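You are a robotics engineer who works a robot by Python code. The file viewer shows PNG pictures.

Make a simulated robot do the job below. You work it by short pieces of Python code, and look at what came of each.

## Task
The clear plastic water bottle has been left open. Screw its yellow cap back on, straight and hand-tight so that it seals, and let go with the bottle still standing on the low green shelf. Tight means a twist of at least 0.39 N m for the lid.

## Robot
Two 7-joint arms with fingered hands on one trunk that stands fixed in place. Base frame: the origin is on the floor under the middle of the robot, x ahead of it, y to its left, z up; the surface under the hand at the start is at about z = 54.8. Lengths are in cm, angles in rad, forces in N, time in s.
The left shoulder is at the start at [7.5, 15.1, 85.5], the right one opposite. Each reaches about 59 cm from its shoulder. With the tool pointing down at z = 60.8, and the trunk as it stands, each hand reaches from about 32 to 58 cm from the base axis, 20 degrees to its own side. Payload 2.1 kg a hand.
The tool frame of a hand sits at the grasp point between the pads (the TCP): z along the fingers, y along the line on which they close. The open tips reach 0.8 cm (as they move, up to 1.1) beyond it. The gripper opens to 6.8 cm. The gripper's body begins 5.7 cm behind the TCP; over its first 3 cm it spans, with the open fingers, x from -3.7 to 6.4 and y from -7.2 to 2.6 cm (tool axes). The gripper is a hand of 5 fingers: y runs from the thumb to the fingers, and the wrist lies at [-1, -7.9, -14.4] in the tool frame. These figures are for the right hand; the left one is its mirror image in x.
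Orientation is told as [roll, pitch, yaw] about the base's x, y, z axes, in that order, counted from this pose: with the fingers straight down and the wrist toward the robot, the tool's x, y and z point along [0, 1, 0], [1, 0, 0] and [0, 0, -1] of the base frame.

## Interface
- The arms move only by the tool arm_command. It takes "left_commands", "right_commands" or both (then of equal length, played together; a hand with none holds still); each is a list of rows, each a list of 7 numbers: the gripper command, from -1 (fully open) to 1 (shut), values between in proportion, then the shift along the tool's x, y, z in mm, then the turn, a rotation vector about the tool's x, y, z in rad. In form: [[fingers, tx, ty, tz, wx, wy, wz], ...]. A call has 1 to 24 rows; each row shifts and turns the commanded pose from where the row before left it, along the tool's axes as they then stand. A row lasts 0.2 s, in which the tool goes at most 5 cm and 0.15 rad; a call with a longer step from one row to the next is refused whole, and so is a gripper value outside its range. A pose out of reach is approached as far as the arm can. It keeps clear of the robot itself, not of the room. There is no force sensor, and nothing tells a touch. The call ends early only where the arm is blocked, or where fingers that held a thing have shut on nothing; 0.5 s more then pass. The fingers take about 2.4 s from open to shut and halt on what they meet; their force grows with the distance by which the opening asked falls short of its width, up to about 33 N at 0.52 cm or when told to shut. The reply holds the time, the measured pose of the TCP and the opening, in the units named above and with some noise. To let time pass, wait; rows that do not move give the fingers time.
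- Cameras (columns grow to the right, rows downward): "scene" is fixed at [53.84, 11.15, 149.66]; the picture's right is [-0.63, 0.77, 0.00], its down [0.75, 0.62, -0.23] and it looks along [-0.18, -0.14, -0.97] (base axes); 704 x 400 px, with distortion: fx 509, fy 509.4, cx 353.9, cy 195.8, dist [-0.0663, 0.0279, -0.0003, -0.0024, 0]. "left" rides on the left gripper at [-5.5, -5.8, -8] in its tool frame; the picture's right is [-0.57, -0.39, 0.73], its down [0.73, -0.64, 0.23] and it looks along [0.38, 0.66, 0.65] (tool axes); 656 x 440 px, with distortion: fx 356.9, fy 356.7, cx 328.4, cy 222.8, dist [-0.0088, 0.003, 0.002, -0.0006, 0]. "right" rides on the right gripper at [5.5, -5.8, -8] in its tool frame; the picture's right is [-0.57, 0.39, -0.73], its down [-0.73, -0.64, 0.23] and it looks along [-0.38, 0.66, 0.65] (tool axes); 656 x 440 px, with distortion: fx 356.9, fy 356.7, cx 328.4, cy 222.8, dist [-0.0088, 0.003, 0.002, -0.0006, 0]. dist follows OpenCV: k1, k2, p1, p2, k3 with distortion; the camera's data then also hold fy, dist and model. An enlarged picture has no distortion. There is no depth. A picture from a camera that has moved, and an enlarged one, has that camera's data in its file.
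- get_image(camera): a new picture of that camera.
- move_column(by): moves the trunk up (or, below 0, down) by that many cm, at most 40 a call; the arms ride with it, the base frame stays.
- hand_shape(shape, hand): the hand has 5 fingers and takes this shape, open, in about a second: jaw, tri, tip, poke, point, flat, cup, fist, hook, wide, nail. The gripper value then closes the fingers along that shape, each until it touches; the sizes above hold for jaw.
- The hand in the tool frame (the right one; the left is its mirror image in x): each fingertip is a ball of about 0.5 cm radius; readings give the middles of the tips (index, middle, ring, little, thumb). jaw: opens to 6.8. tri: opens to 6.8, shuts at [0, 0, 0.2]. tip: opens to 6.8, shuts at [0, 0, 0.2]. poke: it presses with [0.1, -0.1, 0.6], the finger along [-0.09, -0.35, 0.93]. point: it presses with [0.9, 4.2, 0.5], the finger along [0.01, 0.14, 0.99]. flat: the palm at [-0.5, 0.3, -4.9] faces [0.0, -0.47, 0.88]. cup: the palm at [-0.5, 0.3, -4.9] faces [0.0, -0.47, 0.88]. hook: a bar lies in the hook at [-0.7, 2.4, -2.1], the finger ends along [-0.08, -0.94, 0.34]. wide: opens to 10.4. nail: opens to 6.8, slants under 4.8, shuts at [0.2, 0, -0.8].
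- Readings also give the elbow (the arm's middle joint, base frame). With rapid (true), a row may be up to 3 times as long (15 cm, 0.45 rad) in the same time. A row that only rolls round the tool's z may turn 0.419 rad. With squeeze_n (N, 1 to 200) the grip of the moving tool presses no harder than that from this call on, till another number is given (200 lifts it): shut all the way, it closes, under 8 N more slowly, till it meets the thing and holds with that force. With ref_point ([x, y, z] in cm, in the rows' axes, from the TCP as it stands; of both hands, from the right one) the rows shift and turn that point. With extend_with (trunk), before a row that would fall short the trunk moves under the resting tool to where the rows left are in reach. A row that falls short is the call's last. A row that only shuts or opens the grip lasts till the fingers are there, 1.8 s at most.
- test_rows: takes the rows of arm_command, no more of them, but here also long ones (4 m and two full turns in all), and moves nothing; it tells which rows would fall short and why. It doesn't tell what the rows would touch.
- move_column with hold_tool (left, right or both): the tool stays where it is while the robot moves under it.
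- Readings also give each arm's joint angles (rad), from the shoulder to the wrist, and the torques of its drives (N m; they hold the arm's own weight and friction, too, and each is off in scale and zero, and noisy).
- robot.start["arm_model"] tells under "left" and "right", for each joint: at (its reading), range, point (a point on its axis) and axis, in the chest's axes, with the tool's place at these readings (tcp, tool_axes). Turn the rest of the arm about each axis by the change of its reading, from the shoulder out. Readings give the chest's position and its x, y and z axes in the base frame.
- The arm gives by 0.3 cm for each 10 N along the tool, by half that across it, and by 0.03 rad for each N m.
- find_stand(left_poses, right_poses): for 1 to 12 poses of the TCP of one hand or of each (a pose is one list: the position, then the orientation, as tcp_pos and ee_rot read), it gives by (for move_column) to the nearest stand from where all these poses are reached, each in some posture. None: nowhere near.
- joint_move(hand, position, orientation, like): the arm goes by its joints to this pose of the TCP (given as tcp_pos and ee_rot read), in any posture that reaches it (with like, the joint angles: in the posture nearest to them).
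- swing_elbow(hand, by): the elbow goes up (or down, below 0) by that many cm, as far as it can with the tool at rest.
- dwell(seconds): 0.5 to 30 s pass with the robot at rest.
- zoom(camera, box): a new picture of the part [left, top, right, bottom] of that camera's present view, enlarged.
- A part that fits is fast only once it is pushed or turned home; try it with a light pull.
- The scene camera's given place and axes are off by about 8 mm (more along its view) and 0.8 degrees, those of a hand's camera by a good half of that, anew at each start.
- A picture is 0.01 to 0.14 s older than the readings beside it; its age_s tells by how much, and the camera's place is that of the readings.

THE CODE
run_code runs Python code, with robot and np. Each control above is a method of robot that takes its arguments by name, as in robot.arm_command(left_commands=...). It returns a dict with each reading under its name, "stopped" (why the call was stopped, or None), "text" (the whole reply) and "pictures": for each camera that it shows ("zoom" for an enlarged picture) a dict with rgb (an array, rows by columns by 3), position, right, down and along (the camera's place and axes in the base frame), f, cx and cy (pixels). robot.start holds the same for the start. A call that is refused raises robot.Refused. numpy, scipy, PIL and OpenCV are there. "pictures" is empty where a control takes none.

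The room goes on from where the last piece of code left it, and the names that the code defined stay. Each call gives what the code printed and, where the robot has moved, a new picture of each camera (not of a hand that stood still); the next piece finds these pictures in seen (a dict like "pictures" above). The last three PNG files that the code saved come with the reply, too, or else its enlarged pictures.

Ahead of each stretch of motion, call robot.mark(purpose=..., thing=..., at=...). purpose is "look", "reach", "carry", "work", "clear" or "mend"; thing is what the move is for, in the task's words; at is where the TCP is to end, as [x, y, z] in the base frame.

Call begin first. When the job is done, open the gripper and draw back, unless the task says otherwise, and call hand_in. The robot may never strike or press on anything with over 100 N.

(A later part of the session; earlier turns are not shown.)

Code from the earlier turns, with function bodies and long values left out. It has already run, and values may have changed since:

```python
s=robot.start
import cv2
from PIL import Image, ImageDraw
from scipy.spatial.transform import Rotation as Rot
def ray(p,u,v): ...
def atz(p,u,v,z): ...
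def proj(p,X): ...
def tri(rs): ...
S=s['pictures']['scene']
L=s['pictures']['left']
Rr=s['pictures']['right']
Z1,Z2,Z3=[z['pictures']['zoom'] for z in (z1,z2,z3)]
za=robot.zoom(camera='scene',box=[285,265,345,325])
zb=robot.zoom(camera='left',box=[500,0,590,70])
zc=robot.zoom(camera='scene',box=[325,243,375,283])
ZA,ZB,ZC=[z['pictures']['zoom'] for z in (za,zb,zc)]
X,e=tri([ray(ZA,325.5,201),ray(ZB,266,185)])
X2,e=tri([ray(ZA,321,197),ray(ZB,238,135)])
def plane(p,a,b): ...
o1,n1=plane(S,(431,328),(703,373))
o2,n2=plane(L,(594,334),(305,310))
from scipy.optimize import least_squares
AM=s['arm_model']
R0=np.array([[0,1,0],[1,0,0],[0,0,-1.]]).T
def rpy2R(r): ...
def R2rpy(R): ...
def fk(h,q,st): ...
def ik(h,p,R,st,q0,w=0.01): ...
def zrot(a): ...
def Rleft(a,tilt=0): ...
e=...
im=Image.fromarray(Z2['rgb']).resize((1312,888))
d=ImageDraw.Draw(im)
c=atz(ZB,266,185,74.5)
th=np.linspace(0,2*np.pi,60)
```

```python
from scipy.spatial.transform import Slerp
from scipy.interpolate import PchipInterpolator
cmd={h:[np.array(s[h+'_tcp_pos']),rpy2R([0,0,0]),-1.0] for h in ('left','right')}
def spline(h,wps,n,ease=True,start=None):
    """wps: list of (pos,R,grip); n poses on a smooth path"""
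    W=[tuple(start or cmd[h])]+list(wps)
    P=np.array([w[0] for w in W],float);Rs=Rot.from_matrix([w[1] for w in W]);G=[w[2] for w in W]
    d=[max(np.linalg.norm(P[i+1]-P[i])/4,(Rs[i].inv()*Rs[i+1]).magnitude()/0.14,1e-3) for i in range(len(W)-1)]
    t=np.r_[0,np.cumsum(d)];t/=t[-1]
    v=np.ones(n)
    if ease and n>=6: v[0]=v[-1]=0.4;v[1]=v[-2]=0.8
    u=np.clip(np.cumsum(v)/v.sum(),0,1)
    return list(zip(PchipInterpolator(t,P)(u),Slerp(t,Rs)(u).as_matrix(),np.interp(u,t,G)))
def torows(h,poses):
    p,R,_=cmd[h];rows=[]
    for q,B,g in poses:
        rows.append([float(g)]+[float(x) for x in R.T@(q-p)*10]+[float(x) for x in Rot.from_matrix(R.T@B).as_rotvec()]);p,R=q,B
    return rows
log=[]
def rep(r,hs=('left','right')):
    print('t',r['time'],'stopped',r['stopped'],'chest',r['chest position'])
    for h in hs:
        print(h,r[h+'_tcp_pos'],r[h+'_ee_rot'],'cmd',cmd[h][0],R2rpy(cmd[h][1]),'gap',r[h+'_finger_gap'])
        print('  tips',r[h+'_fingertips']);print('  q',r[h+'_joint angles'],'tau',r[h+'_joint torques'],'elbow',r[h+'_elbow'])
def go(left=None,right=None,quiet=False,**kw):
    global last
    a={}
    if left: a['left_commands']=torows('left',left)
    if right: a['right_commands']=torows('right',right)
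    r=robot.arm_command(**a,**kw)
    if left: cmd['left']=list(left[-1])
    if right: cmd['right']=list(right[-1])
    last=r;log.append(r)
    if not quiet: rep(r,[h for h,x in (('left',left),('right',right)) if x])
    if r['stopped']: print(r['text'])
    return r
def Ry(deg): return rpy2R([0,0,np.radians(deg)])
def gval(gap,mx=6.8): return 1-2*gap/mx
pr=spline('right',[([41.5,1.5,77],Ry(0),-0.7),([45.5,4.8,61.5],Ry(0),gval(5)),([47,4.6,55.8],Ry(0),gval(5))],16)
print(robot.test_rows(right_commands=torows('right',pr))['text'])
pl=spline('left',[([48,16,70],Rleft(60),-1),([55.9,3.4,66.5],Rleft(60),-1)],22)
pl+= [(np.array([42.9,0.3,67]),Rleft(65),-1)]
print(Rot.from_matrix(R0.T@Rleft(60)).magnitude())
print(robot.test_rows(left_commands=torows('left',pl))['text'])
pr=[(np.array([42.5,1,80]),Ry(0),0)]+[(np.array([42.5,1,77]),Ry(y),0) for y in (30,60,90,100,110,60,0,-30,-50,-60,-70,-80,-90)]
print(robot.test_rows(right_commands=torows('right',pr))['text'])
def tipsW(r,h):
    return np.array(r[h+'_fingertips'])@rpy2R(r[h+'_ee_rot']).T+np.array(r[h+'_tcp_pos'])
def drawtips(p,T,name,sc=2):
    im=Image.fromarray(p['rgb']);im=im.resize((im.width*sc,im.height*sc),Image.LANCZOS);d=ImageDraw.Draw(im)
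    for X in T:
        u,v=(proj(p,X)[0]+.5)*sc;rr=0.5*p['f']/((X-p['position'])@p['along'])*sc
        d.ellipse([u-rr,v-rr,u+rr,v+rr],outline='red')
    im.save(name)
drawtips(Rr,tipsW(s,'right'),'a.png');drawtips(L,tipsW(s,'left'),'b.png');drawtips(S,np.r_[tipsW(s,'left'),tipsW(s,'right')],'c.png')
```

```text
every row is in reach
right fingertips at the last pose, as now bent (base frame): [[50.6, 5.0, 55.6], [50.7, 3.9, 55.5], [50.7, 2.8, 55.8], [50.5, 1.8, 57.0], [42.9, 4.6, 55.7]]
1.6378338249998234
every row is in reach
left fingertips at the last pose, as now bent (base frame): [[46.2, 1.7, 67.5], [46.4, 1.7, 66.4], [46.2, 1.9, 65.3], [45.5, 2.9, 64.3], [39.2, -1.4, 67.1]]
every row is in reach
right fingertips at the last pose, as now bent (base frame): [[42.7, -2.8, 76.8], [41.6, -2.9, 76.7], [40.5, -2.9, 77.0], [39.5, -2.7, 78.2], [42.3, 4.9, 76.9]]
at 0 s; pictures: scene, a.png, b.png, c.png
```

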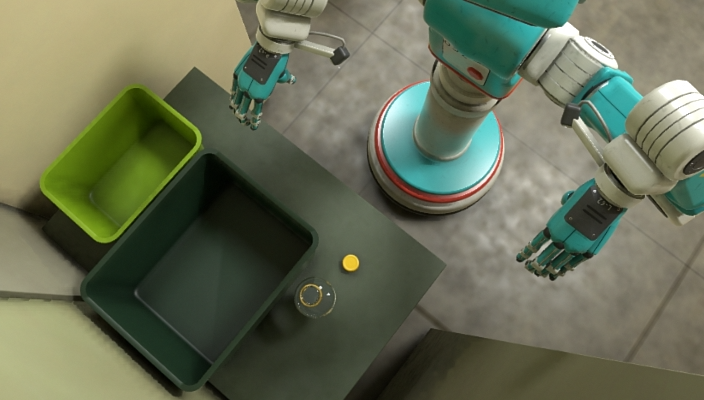

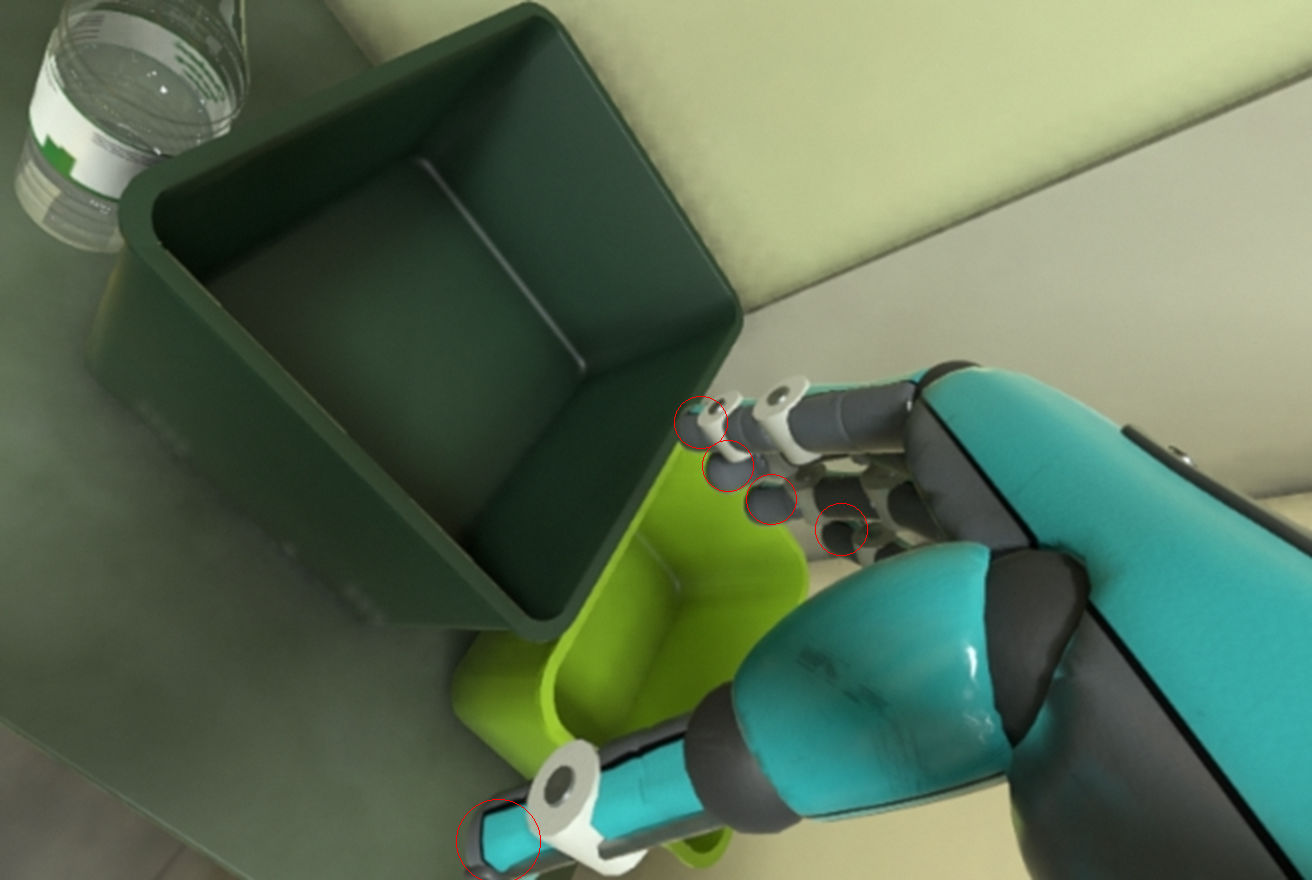

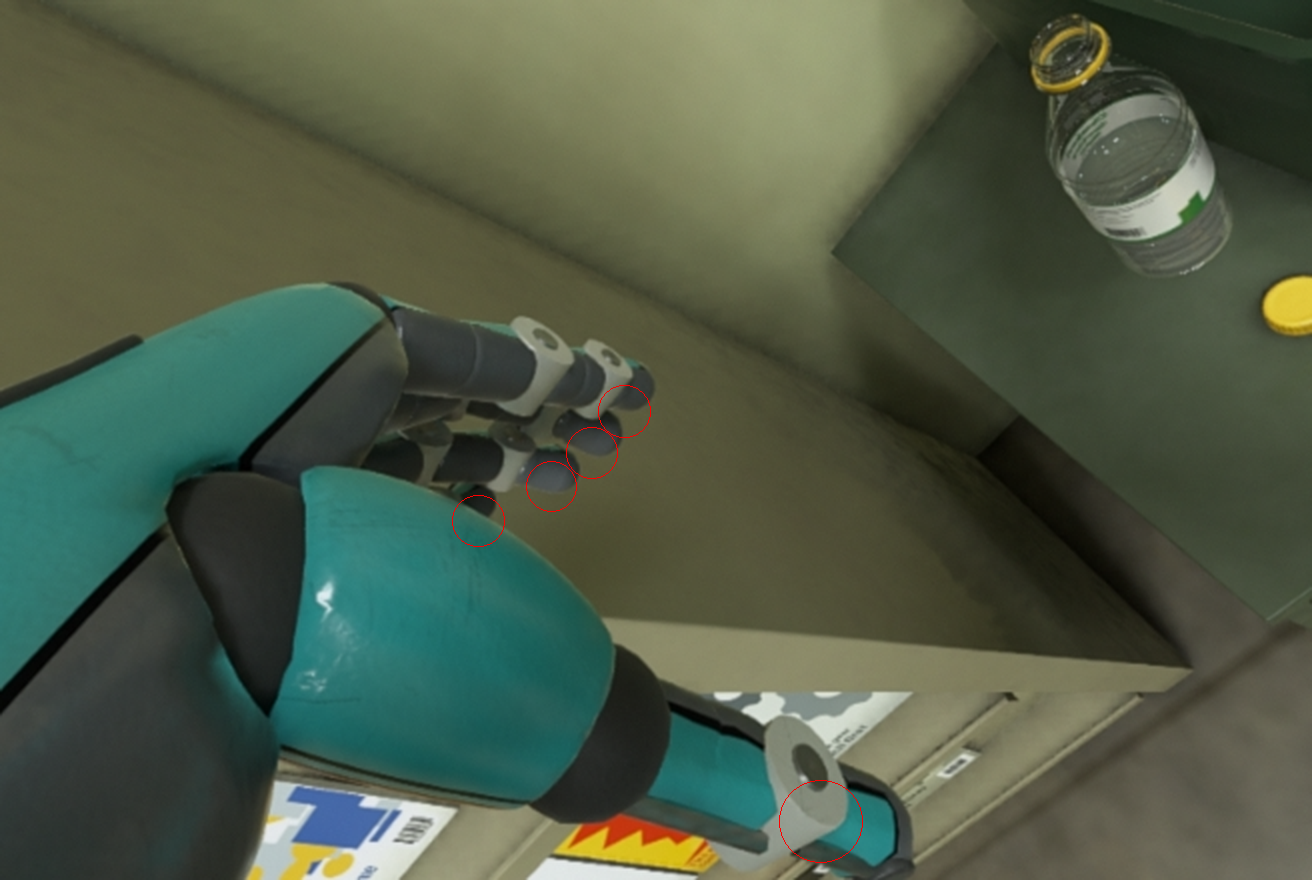

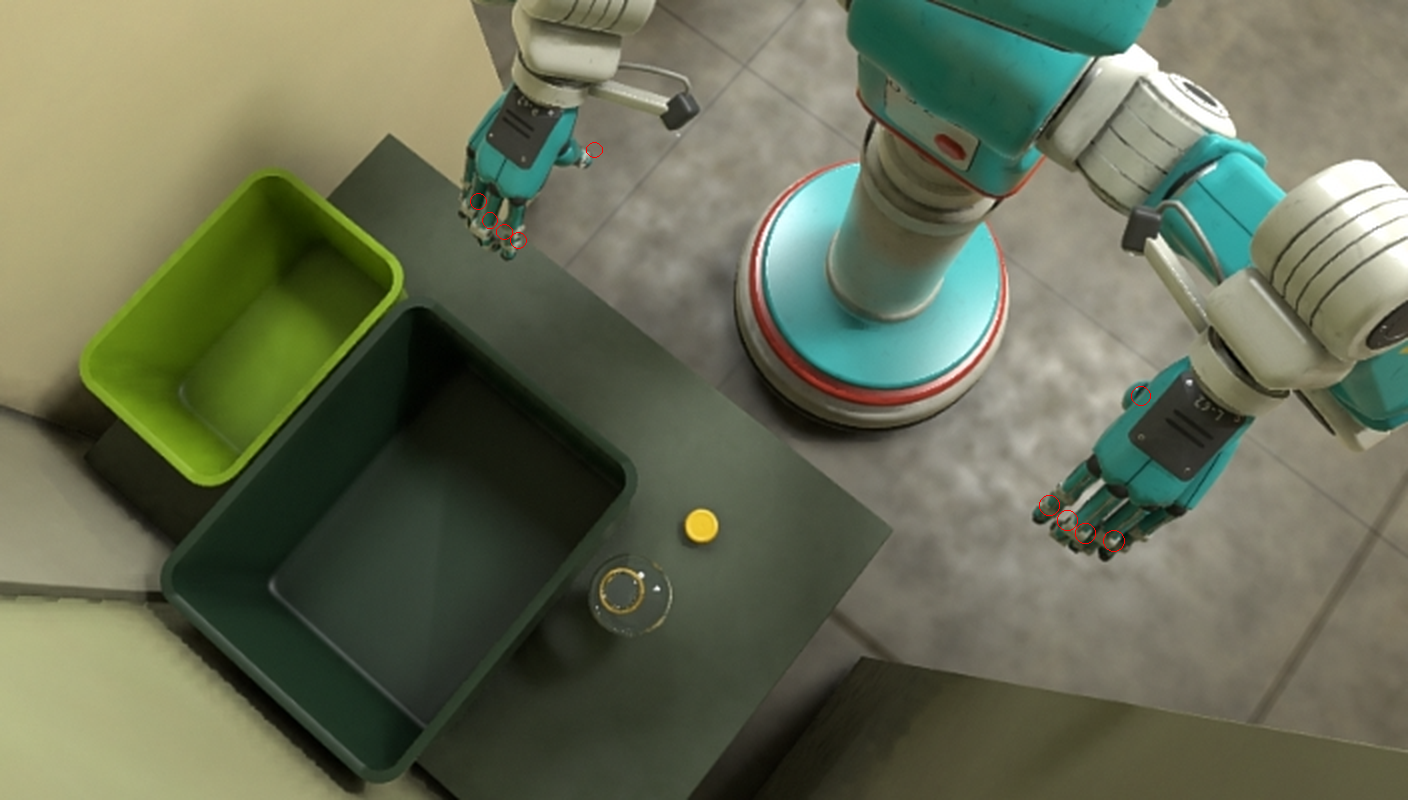

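```python
robot.mark(purpose='reach',thing='yellow cap',at=[44.8,4.9,61.5])
r=robot.hand_shape(shape='tri',hand='right');rep(r,['right'])
pr=spline('right',[([41.8,1.5,77],Ry(0),-0.7),([44.8,4.9,61.5],Ry(0),gval(5))],14)
r=go(right=pr)
print(r['pictures'].keys())
```

```text
t 0.9 stopped None chest [6.03, 0.02, 85.91]
right [39.27, -13.54, 89.82] [-0.002, 0.002, 0.0] cmd [ 39.26 -13.56  89.84] [0. 0. 0.] gap 6.44
  tips [[0.59, 3.88, 0.2], [-0.61, 3.87, 0.29], [-1.54, -0.54, -3.5], [-2.41, -0.59, -3.52], [0.05, -3.9, 0.07]]
  q [1.97, 0.693, -0.843, 1.808, 1.262, -2.021, 0.904] tau [5.46, -0.61, 1.69, -0.4, -0.24, 0.19, -0.01] elbow [25.05, -27.48, 89.8]
t 4.9 stopped None chest [6.16, 0.15, 85.89]
right [44.58, 4.9, 61.44] [-0.002, 0.002, 0.0] cmd [44.8  4.9 61.5] [0. 0. 0.] gap 5.61
  tips [[0.55, 3.05, 0.43], [-0.57, 3.11, 0.29], [-1.64, -0.53, -3.59], [-2.35, -0.43, -4.04], [0.02, -3.03, 0.19]]
  q [1.559, 0.096, -1.641, 1.37, 0.681, -1.295, 1.44] tau [6.42, -0.83, 2.12, -0.03, -0.19, 0.05, 0.02] elbow [28.75, -14.76, 79.74]
dict_keys([])
at 5 s; pictures: scene, right
```

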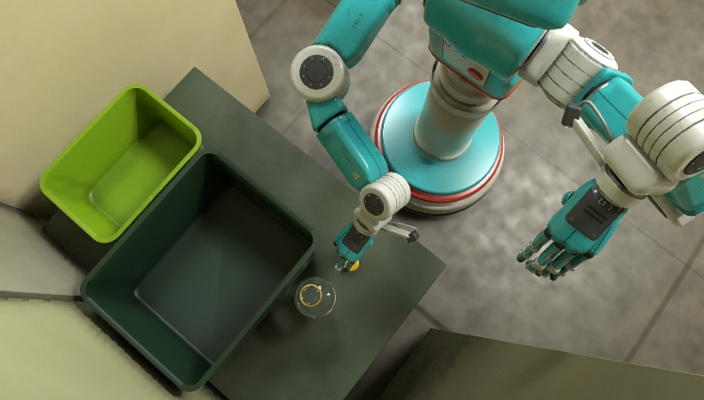

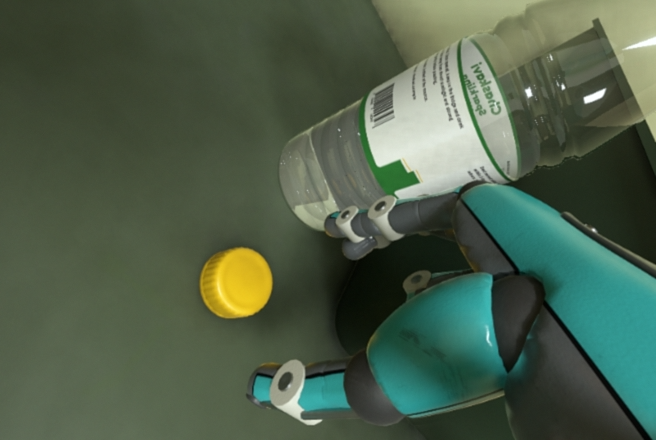

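```python
S1=seen['scene'];R1=seen['right']
df=np.abs(S1['rgb'].astype(int)-S['rgb'].astype(int))*4
Image.fromarray(np.clip(df,0,255).astype('uint8')).resize((1408,800)).save('a.png')
zr=robot.zoom(camera='right',box=[180,235,295,330]);ZR=zr['pictures']['zoom']
print(zr.keys())
print({a:b for a,b in ZR.items() if a!='rgb'})
Image.fromarray(ZR['rgb']).resize((1312,888),Image.LANCZOS).save('b.png')
zs=robot.zoom(camera='scene',box=[280,200,400,325]);ZS=zs['pictures']['zoom']
drawtips(ZS,tipsW(last,'right'),'c.png')
```

```text
dict_keys(['stopped', 'text', '4.67 times; it has an f, cx and cy of its own', 'pictures'])
{'position': array([38.91, 10.5 , 69.45]), 'right': array([ 0.388, -0.564,  0.729]), 'down': array([-0.64 , -0.734, -0.227]), 'along': array([ 0.663, -0.379, -0.646]), 'f': 1666.5, 'cx': 752.5, 'cy': -56.5, 'age_s': 0.089}
at 5 s; pictures: a.png, b.png, c.png
```

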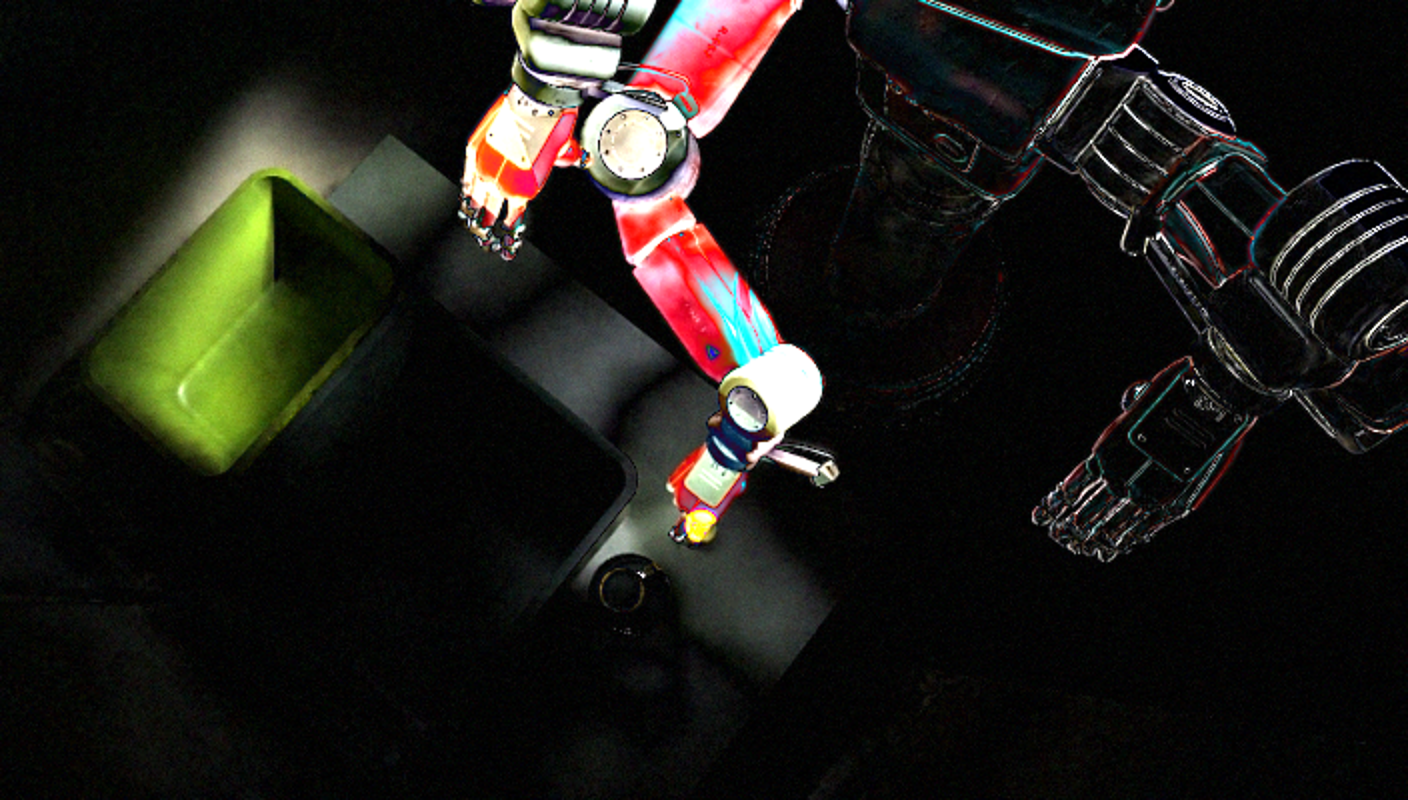

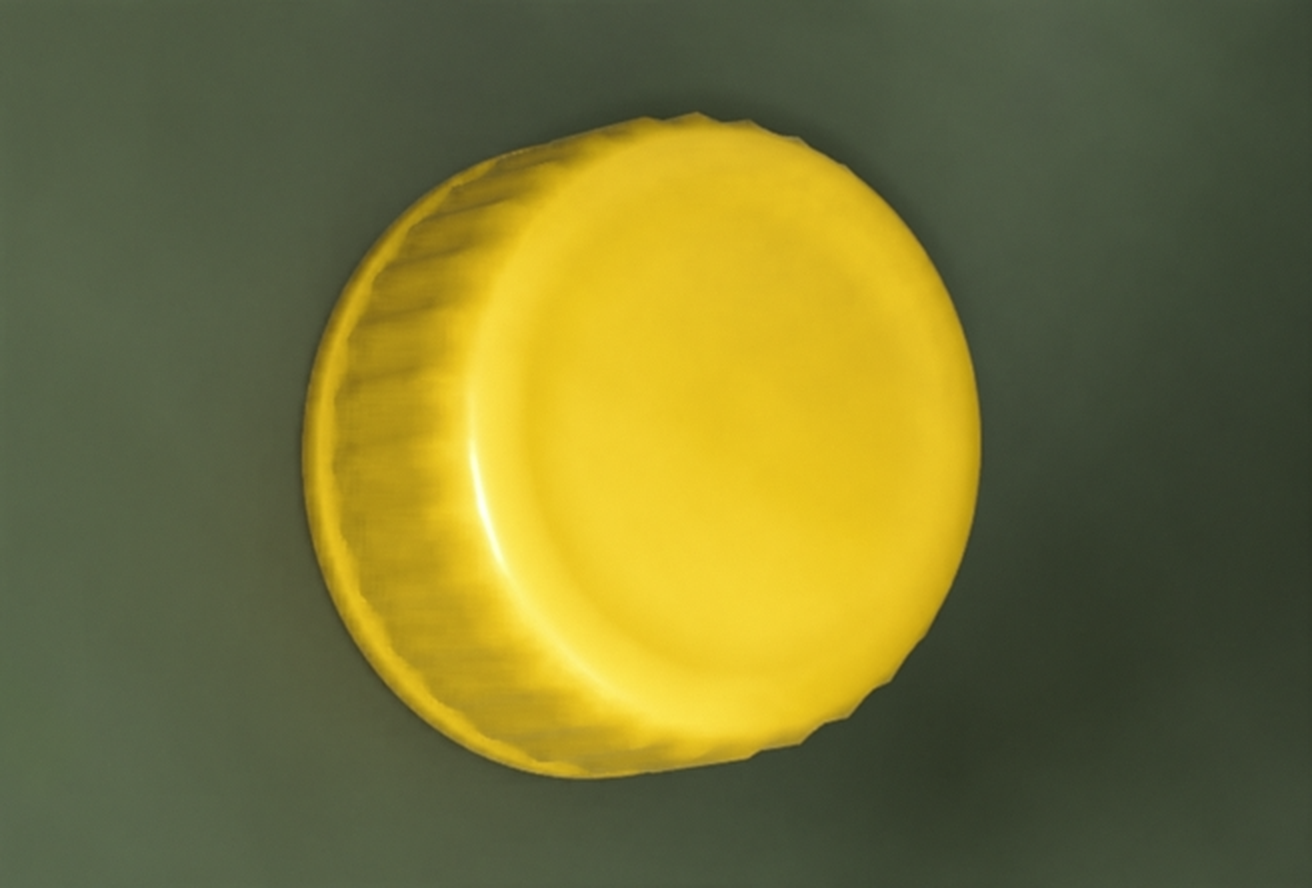

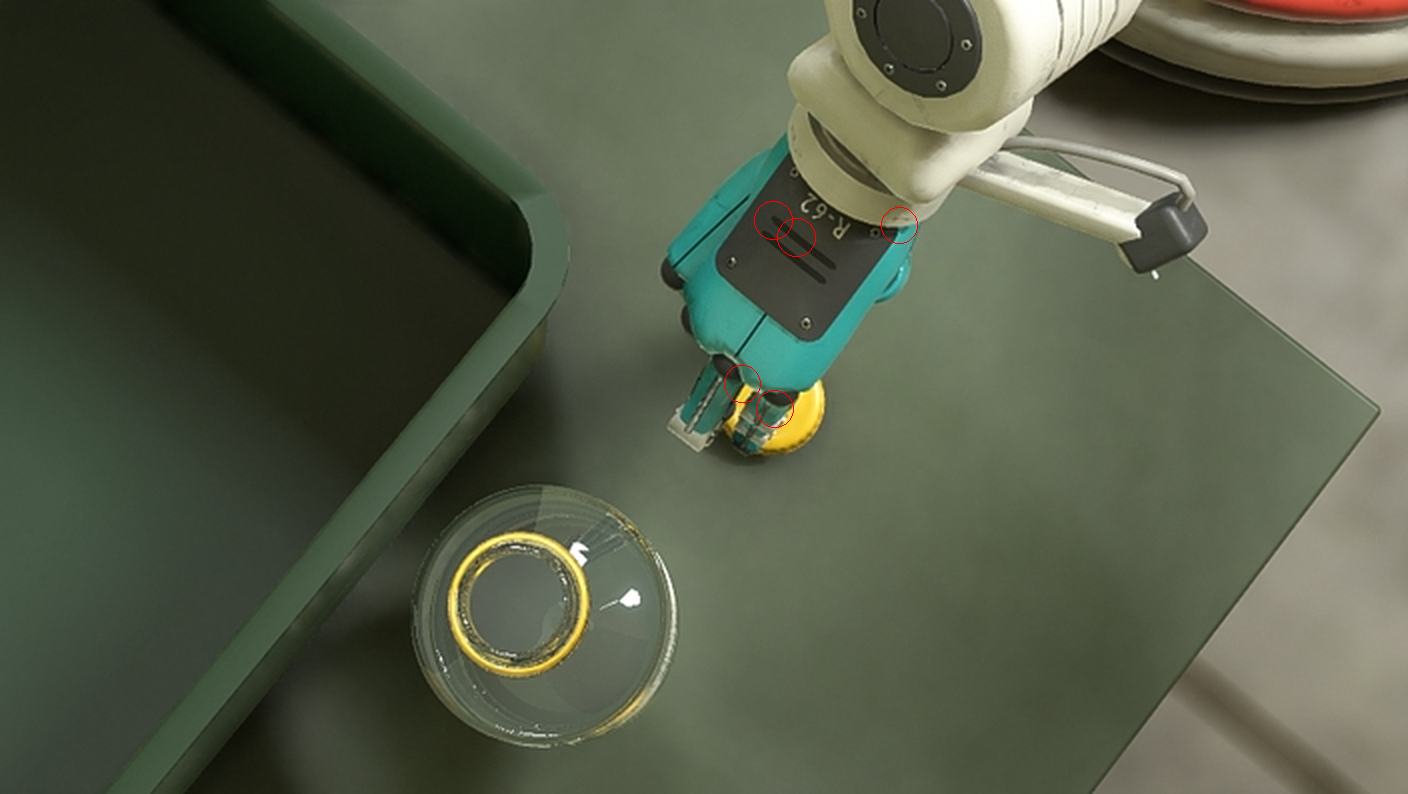

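```python
def ymask(rgb):
    a=rgb.astype(float);return ((a[...,0]-a[...,2]>55)&(a[...,1]-a[...,2]>40)&(a[...,0]>a[...,1]))
def frame(n):
    n=np.array(n,float);n/=np.linalg.norm(n);a=np.cross([0,1,0],n);a/=np.linalg.norm(a);return a,np.cross(n,a),n
def circ(c,r,n=(0,0,1),h=0,N=120):
    a,b,n=frame(n);t=np.linspace(0,2*np.pi,N)[:,None];return np.array(c)+n*h+r*(np.cos(t)*a+np.sin(t)*b)
def capm(c,r,h,n=(0,0,1)):
    return np.r_[circ(c,r,n),circ(c,r-0.02,n,h-0.2),circ(c,r-0.1,n,h-0.05),circ(c,r-0.22,n,h)]
def contour(p):
    cs,_=cv2.findContours(ymask(p['rgb']).astype('uint8'),cv2.RETR_EXTERNAL,cv2.CHAIN_APPROX_NONE)
    return max(cs,key=cv2.contourArea)[:,0].astype(float)
ang=np.linspace(0,2*np.pi,72,endpoint=False);D=np.stack([np.cos(ang),np.sin(ang)])
sup=(contour(ZR)@D).max(0)+0.3
for z0 in (54.4,54.8,55.2):
    f=lambda x:(proj(ZR,capm([x[0],x[1],z0],x[2],x[3]))@D).max(0)-sup
    o=least_squares(f,[46.5,4.6,1.55,1.2]);print(z0,o.x,np.std(o.fun))
sup2=(contour(ZC)@D).max(0)+0.3
f=lambda x:(proj(ZC,capm([x[0],x[1],54.8],x[2],1.3))@D).max(0)-sup2
o=least_squares(f,[46.5,4.6,1.55]);print('scene',o.x,np.std(o.fun))
zq=robot.zoom(camera='right',box=[260,0,620,245]);ZQ=zq['pictures']['zoom']
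Image.fromarray(ZQ['rgb']).resize((1312,888),Image.LANCZOS).save('b.png')
zt=robot.zoom(camera='right',box=[230,180,430,430]);ZT=zt['pictures']['zoom']
drawtips(ZT,tipsW(last,'right'),'c.png')
```

```text
54.4 [46.536  4.546  1.599  1.296] 0.4416612810944193
54.8 [46.334  4.704  1.557  1.265] 0.4285301007968737
55.2 [46.132  4.862  1.515  1.235] 0.415725802315462
scene [47.11   4.846  1.582] 0.4087492453529661
at 5 s; pictures: b.png, c.png
```

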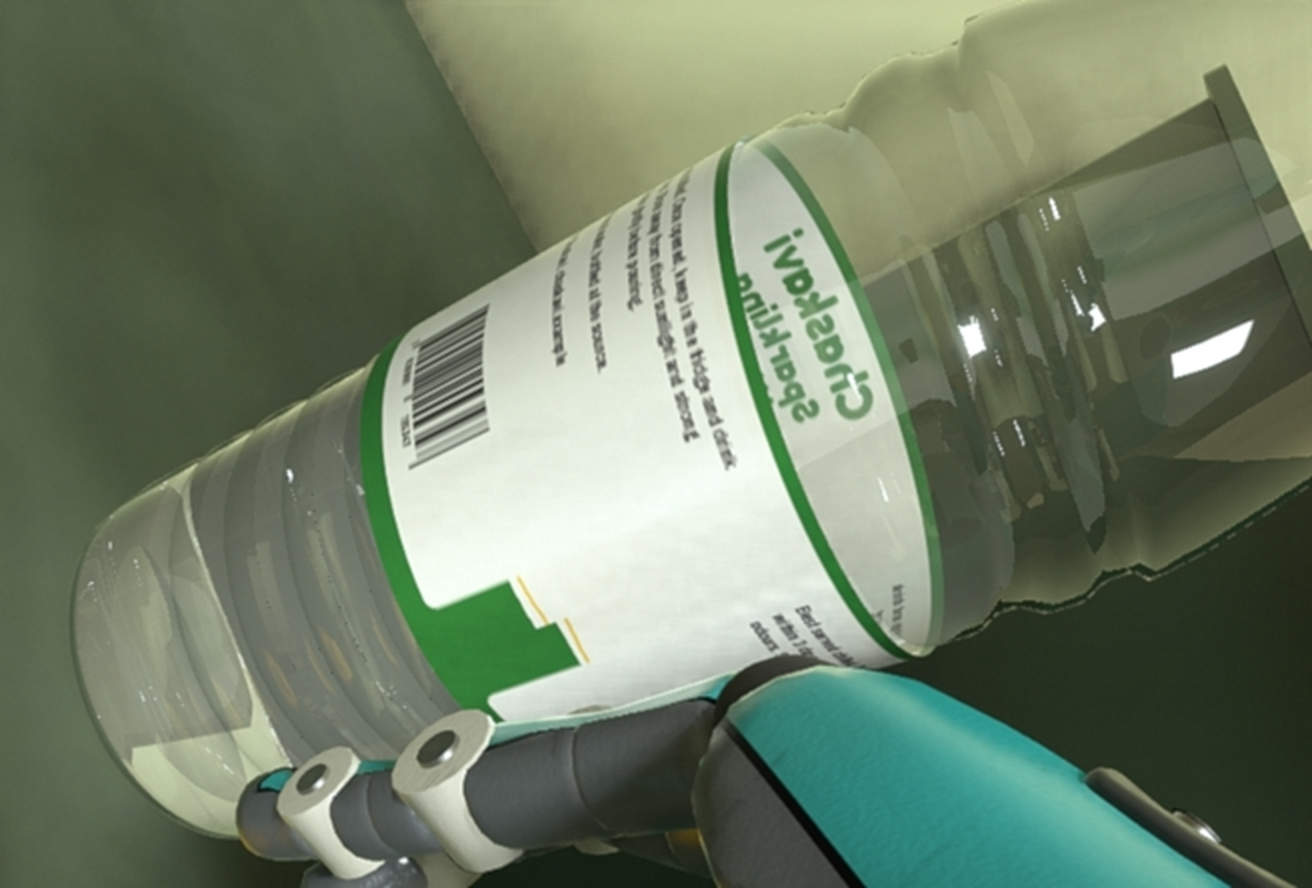

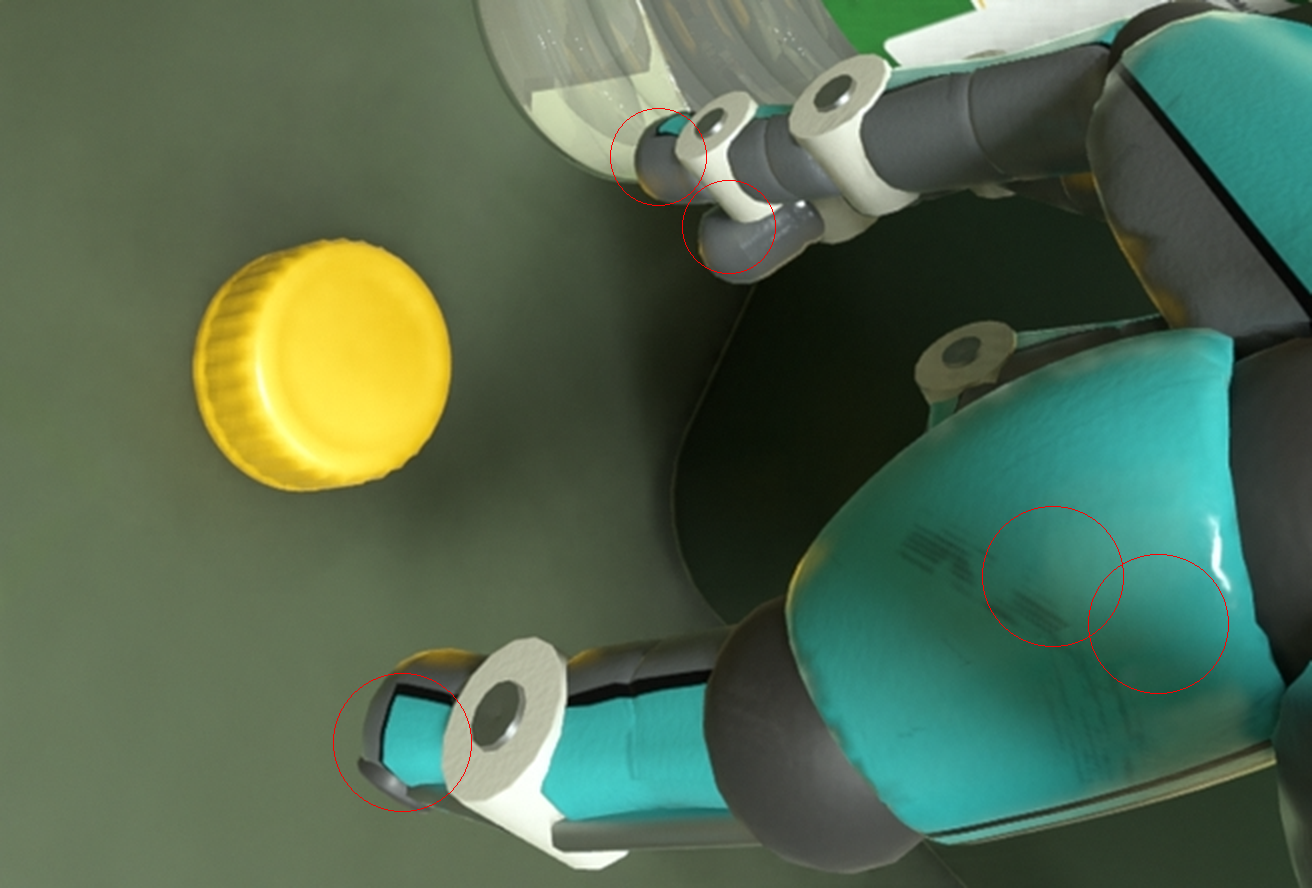

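```python
def off(h): return cmd[h][0]-np.array(last[h+'_tcp_pos'])
robot.mark(purpose='reach',thing='yellow cap',at=[46.3,4.77,55.95])
o=off('right')
pr=spline('right',[(np.array([46.2,4.78,58.3])+o,Ry(0),gval(4.5)),(np.array([46.3,4.77,55.97])+o,Ry(0),gval(4.5))],7)
r=go(right=pr)
zt=robot.zoom(camera='right',box=[230,200,430,400]);ZT=zt['pictures']['zoom']
drawtips(ZT,tipsW(last,'right'),'c.png')
print({a:b for a,b in ZT.items() if a!='rgb'})
```

```text
t 6.8 stopped None chest [6.16, 0.16, 85.89]
right [46.3, 4.82, 56.08] [-0.002, 0.002, 0.001] cmd [46.52  4.77 56.03] [0. 0. 0.] gap 4.64
  tips [[0.63, 2.79, 0.28], [-0.63, 2.73, 0.26], [-1.64, -0.53, -3.59], [-2.37, -0.5, -4.01], [-0.03, -2.68, 0.22]]
  q [1.428, -0.002, -1.674, 1.058, 0.606, -1.084, 1.377] tau [6.12, -1.28, 1.75, 0.23, -0.23, 0.06, 0.03] elbow [27.72, -12.29, 76.81]
{'position': array([40.64, 10.47, 63.98]), 'right': array([ 0.389, -0.565,  0.727]), 'down': array([-0.64 , -0.734, -0.228]), 'along': array([ 0.662, -0.377, -0.647]), 'f': 791.2, 'cx': 324.2, 'cy': 50.7, 'age_s': 0.093}
at 7 s; pictures: scene, right, c.png
```

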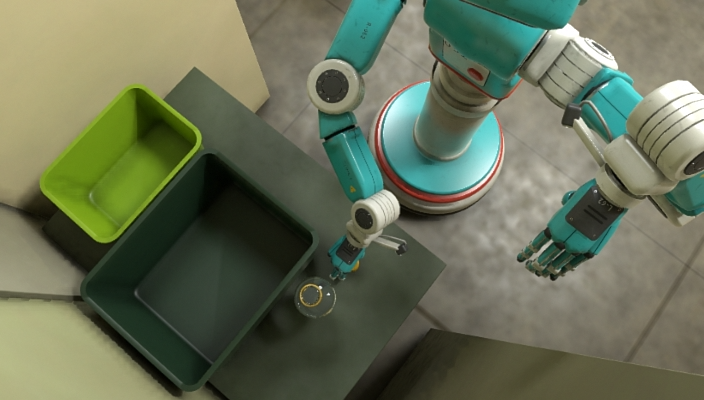

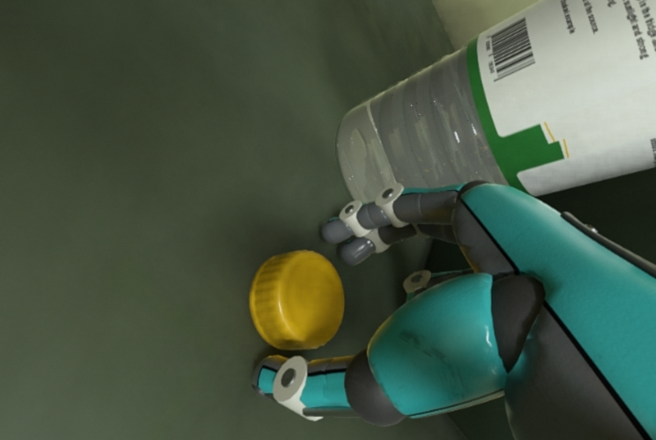

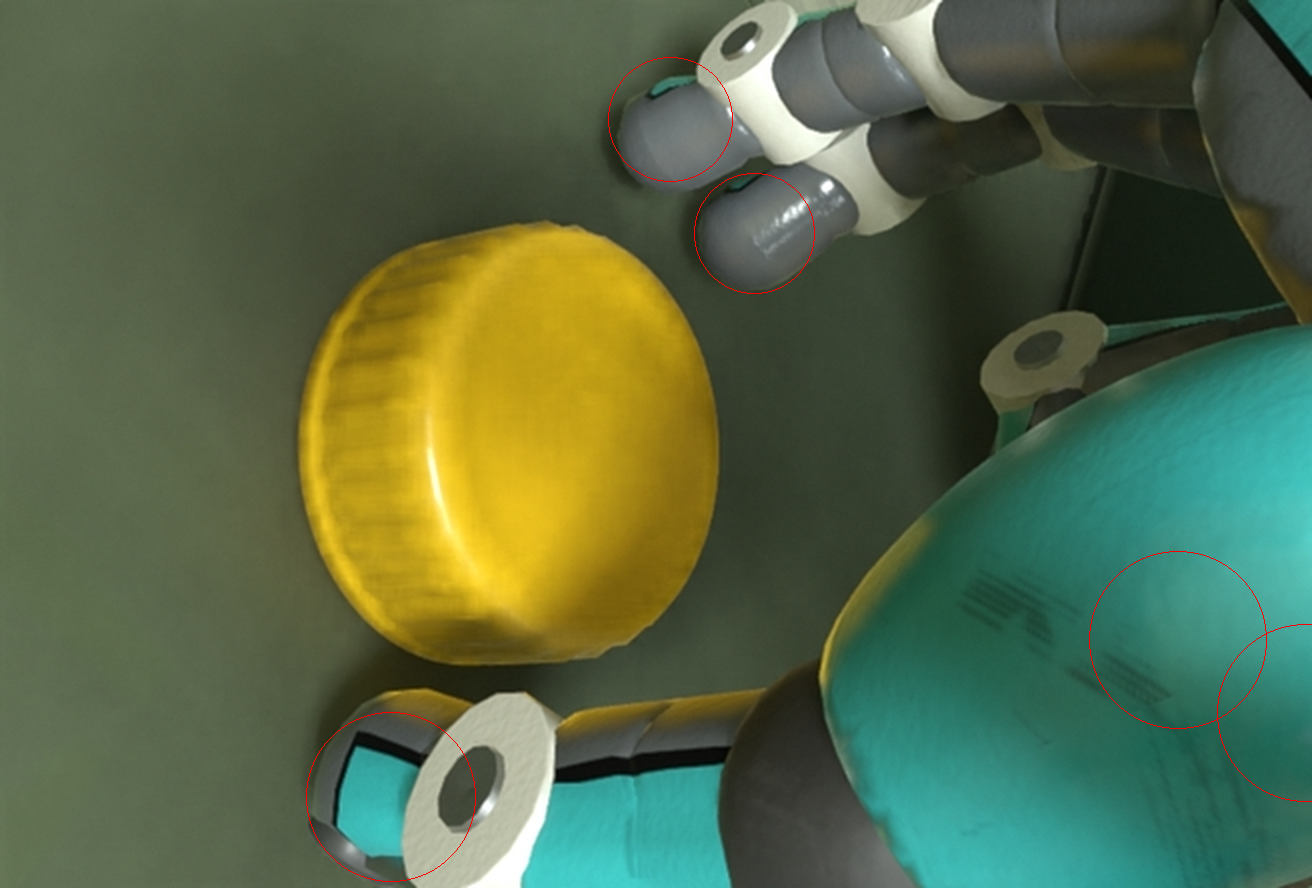

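```python
supT=(contour(ZT)@D).max(0)+0.3
f=lambda x:np.r_[(proj(ZR,capm(x[:3],x[3],x[4]))@D).max(0)-sup,(proj(ZT,capm(x[:3],x[3],x[4]))@D).max(0)-supT]
o=least_squares(f,[46.5,4.6,54.8,1.55,1.2]);print(o.x,np.std(o.fun))
for rr in (1.55,1.58):
    f=lambda x:(proj(ZT,capm(x[:3],rr,x[3]))@D).max(0)-supT
    o=least_squares(f,[46.5,4.6,54.8,1.2]);print(rr,o.x,np.std(o.fun))
print(seen['right']['position'],R1['position'],ZQ['position'])
g=robot.get_image(camera='right');print(g.keys(),g['pictures']['right']['position'])
# bottle label rim
pts=np.array([(738,141),(728,200),(741,300),(777,430),(830,550),(900,650),(775,143),(830,230),(875,320),(915,430),(940,560),(937,640)])/2
def cres(p,pts,c,r,n=(0,0,1)):
    U=proj(p,circ(c,r,n,N=400));poly=U.astype(np.float32)
    return np.array([cv2.pointPolygonTest(poly,(float(u),float(v)),True) for u,v in pts])
for rr in (3.1,3.2,3.3):
    o=least_squares(lambda x:cres(ZQ,pts,x,rr),[55,4.4,65.3],diff_step=1e-4);print(rr,o.x,np.std(o.fun))
print(atz(ZA,325.5,201,74.5))
```

```text
[46.754  4.395 53.976  1.643  1.361] 1.7561193248165272
1.55 [46.367  4.828 54.665  1.281] 0.4048512358206679
1.58 [46.479  4.718 54.482  1.304] 0.4109034369986461
[40.64 10.47 63.98] [38.91 10.5  69.45] [38.91 10.5  69.45]
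dict_keys(['stopped', 'text', 'taken', 'pictures']) [40.64 10.47 63.98]
3.1 [54.305  4.539 66.024] 0.854189067950521
3.2 [54.802  4.347 65.913] 0.8541635068534305
3.3 [55.299  4.155 65.803] 0.8541803448455813
[55.75   4.648 74.5  ]
at 7 s; pictures: none, as the robot has not moved
```

```python
p=cmd['right'][0]+np.array([0.1,-0.03,-0.38])
r=go(right=[(p,Ry(0),gval(4.5)),(p,Ry(0),1.0)],squeeze_n=12)
zt=robot.zoom(camera='right',box=[230,200,430,400]);ZT=zt['pictures']['zoom']
drawtips(ZT,tipsW(last,'right'),'c.png')
print(r['text'])
```

```text
t 8.7 stopped None chest [6.16, 0.16, 85.89]
right [46.51, 4.75, 55.7] [-0.002, 0.002, 0.0] cmd [46.62  4.74 55.65] [0. 0. 0.] gap 2.23
  tips [[0.56, 1.71, 0.35], [-0.52, 1.51, 0.18], [-1.62, -0.55, -3.94], [-2.39, -0.51, -4.3], [-0.05, -1.94, 0.15]]
  q [1.419, -0.007, -1.676, 1.035, 0.6, -1.068, 1.372] tau [6.5, -0.63, 1.96, 0.24, -0.17, 0.05, 0.0] elbow [27.56, -12.31, 76.8]
time: 8.7
left_tcp_pos: [34.16, 21.15, 98.94]
left_ee_rot: [-0.001, 0.001, 0.002]
left_finger_gap: 6.77
left_shape: jaw
left_fingertips: [[-0.4, 3.8, 0.24], [0.74, 3.86, 0.25], [1.79, 3.9, -0.06], [2.83, 3.68, -1.21], [0.05, -3.87, 0.1]]
left_joint angles: [2.567, 0.892, -1.197, 1.501, 1.604, -2.025, 0.628]
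left_joint torques: [3.77, -1.84, 0.87, -0.58, -0.11, 0.19, 0.02]
left_elbow: [18.27, 30.61, 96.75]
right_tcp_pos: [46.51, 4.75, 55.7]
right_ee_rot: [-0.002, 0.002, 0.0]
right_finger_gap: 2.23
right_shape: tri
right_fingertips: [[0.56, 1.71, 0.35], [-0.52, 1.51, 0.18], [-1.62, -0.55, -3.94], [-2.39, -0.51, -4.3], [-0.05, -1.94, 0.15]]
right_joint angles: [1.419, -0.007, -1.676, 1.035, 0.6, -1.068, 1.372]
right_joint torques: [6.5, -0.63, 1.96, 0.24, -0.17, 0.05, 0.0]
right_elbow: [27.56, -12.31, 76.8]
right joints allow a turn about the tool's z of: [0.524, -0.698]
trunk travel left (down, up): [-9.9, 80.5]
chest position: [6.16, 0.16, 85.89]
chest axes: [[0.9677, -0.0004, -0.2521], [0.0, 1.0, -0.0016], [0.2521, 0.0016, 0.9677]]
at 9 s; pictures: scene, right, c.png
```

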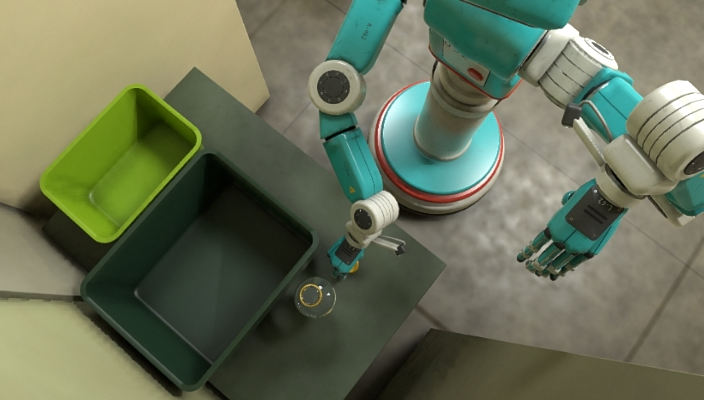

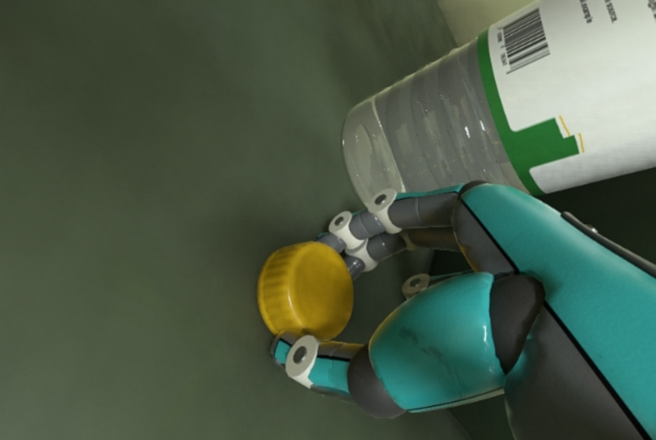

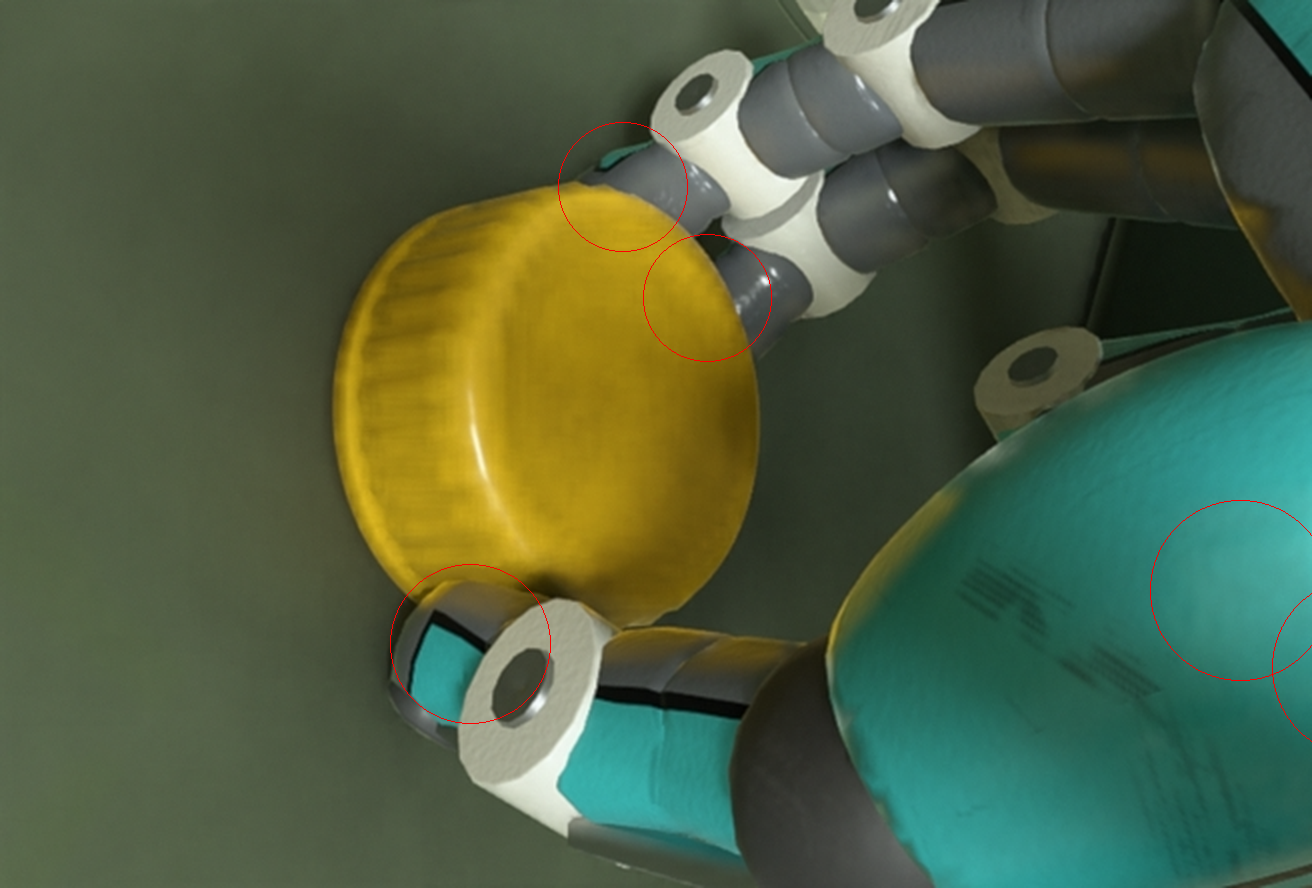

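```python
def toolcam(p,r,h):
    R=rpy2R(r[h+'_ee_rot']);q=dict(p)
    for k in ('right','down','along'): q[k]=R.T@p[k]
    q['position']=R.T@(p['position']-np.array(r[h+'_tcp_pos']));return q
def fitcap(p,x0,excl=(65,140),rr=1.555,hh=1.28,show=None):
    su=(contour(p)@D).max(0)+0.3
    m=~((np.degrees(ang)>excl[0])&(np.degrees(ang)<excl[1]))
    f=lambda x:((proj(p,capm(x[:3],rr,hh,(x[3],x[4],1)))@D).max(0)-su)[m]
    o=least_squares(f,np.r_[x0,0,0],loss='soft_l1')
    if show:
        im=Image.fromarray(p['rgb']);im=im.resize((im.width*2,im.height*2),Image.LANCZOS);d=ImageDraw.Draw(im)
        d.line([tuple(x) for x in (proj(p,capm(o.x[:3],rr,hh,(o.x[3],o.x[4],1)))+.5)*2],fill='red');im.save(show)
    return o.x,np.std(o.fun)
print(fitcap(ZR,[46.3,4.7,54.8]))
x,e=fitcap(ZT,[46.3,4.7,54.8],show='a.png');print(x,e,ZT['position'])
```

```text
(array([46.342,  4.703, 54.781, -0.004, -0.006]), np.float64(0.41928489200607444))
[45.941  5.114 55.269  0.129 -0.097] 2.553962458143235 [40.62 10.32 63.55]
at 9 s; pictures: a.png
```

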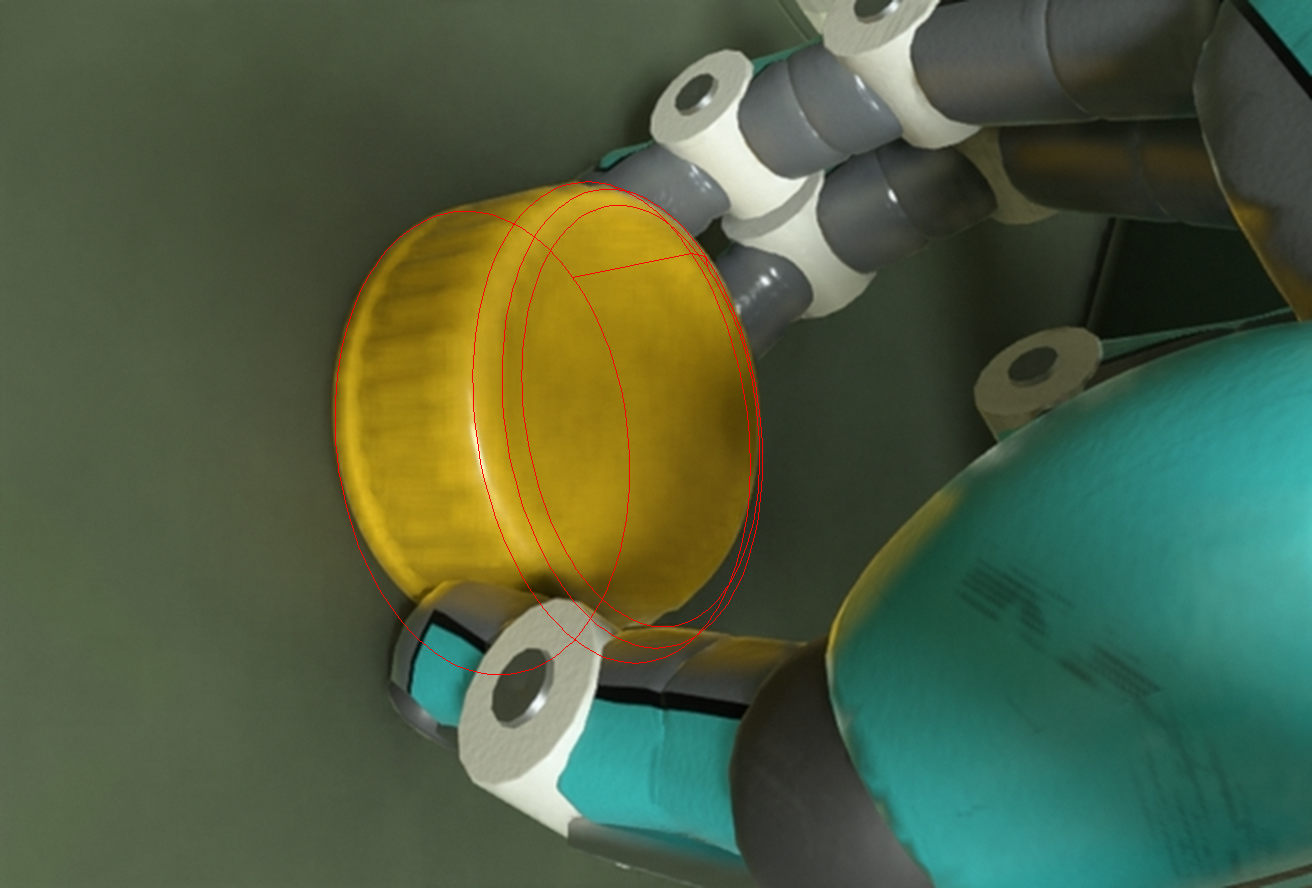

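```python
from scipy.spatial import ConvexHull
def hulld(U,pts):
    E=ConvexHull(U).equations;return (pts@E[:,:2].T+E[:,2]).max(1)
def fitcap(p,x0,keep=None,rr=1.555,hh=1.28,show=None,sg=1):
    pts=contour(p)[::2]
    if keep is not None: pts=pts[keep(pts)]
    f=lambda x:hulld(proj(p,capm(x[:3],rr,hh,(x[3],x[4],sg))),pts)+0.5
    o=least_squares(f,np.r_[x0,0,0],loss='soft_l1');o=least_squares(f,o.x,loss='cauchy',f_scale=0.7)
    if show:
        im=Image.fromarray(p['rgb']);im=im.resize((im.width*2,im.height*2),Image.LANCZOS);d=ImageDraw.Draw(im)
        d.line([tuple(x) for x in (proj(p,capm(o.x[:3],rr,hh,(o.x[3],o.x[4],sg)))+.5)*2],fill='red');im.save(show)
    return o.x,np.median(np.abs(o.fun))
kp=lambda q:(q[:,1]<283)|((q[:,0]>335)&(q[:,1]<305))|((q[:,0]<207)&(q[:,1]<297))
print(fitcap(ZR,[46.3,4.7,54.8]))
print(fitcap(ZT,[46.3,4.7,54.8],kp,show='a.png'))
print(fitcap(toolcam(ZT,last,'right'),[0,0,1],kp,sg=-1))
```

```text
(array([46.338,  4.703, 54.783,  0.002, -0.007]), np.float64(0.35307312571495686))
(array([46.462,  4.794, 54.695,  0.005, -0.012]), np.float64(0.2927457578710033))
(array([ 0.046, -0.046,  1.005, -0.015,  0.003]), np.float64(0.291008693781464))
at 9 s; pictures: a.png
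```

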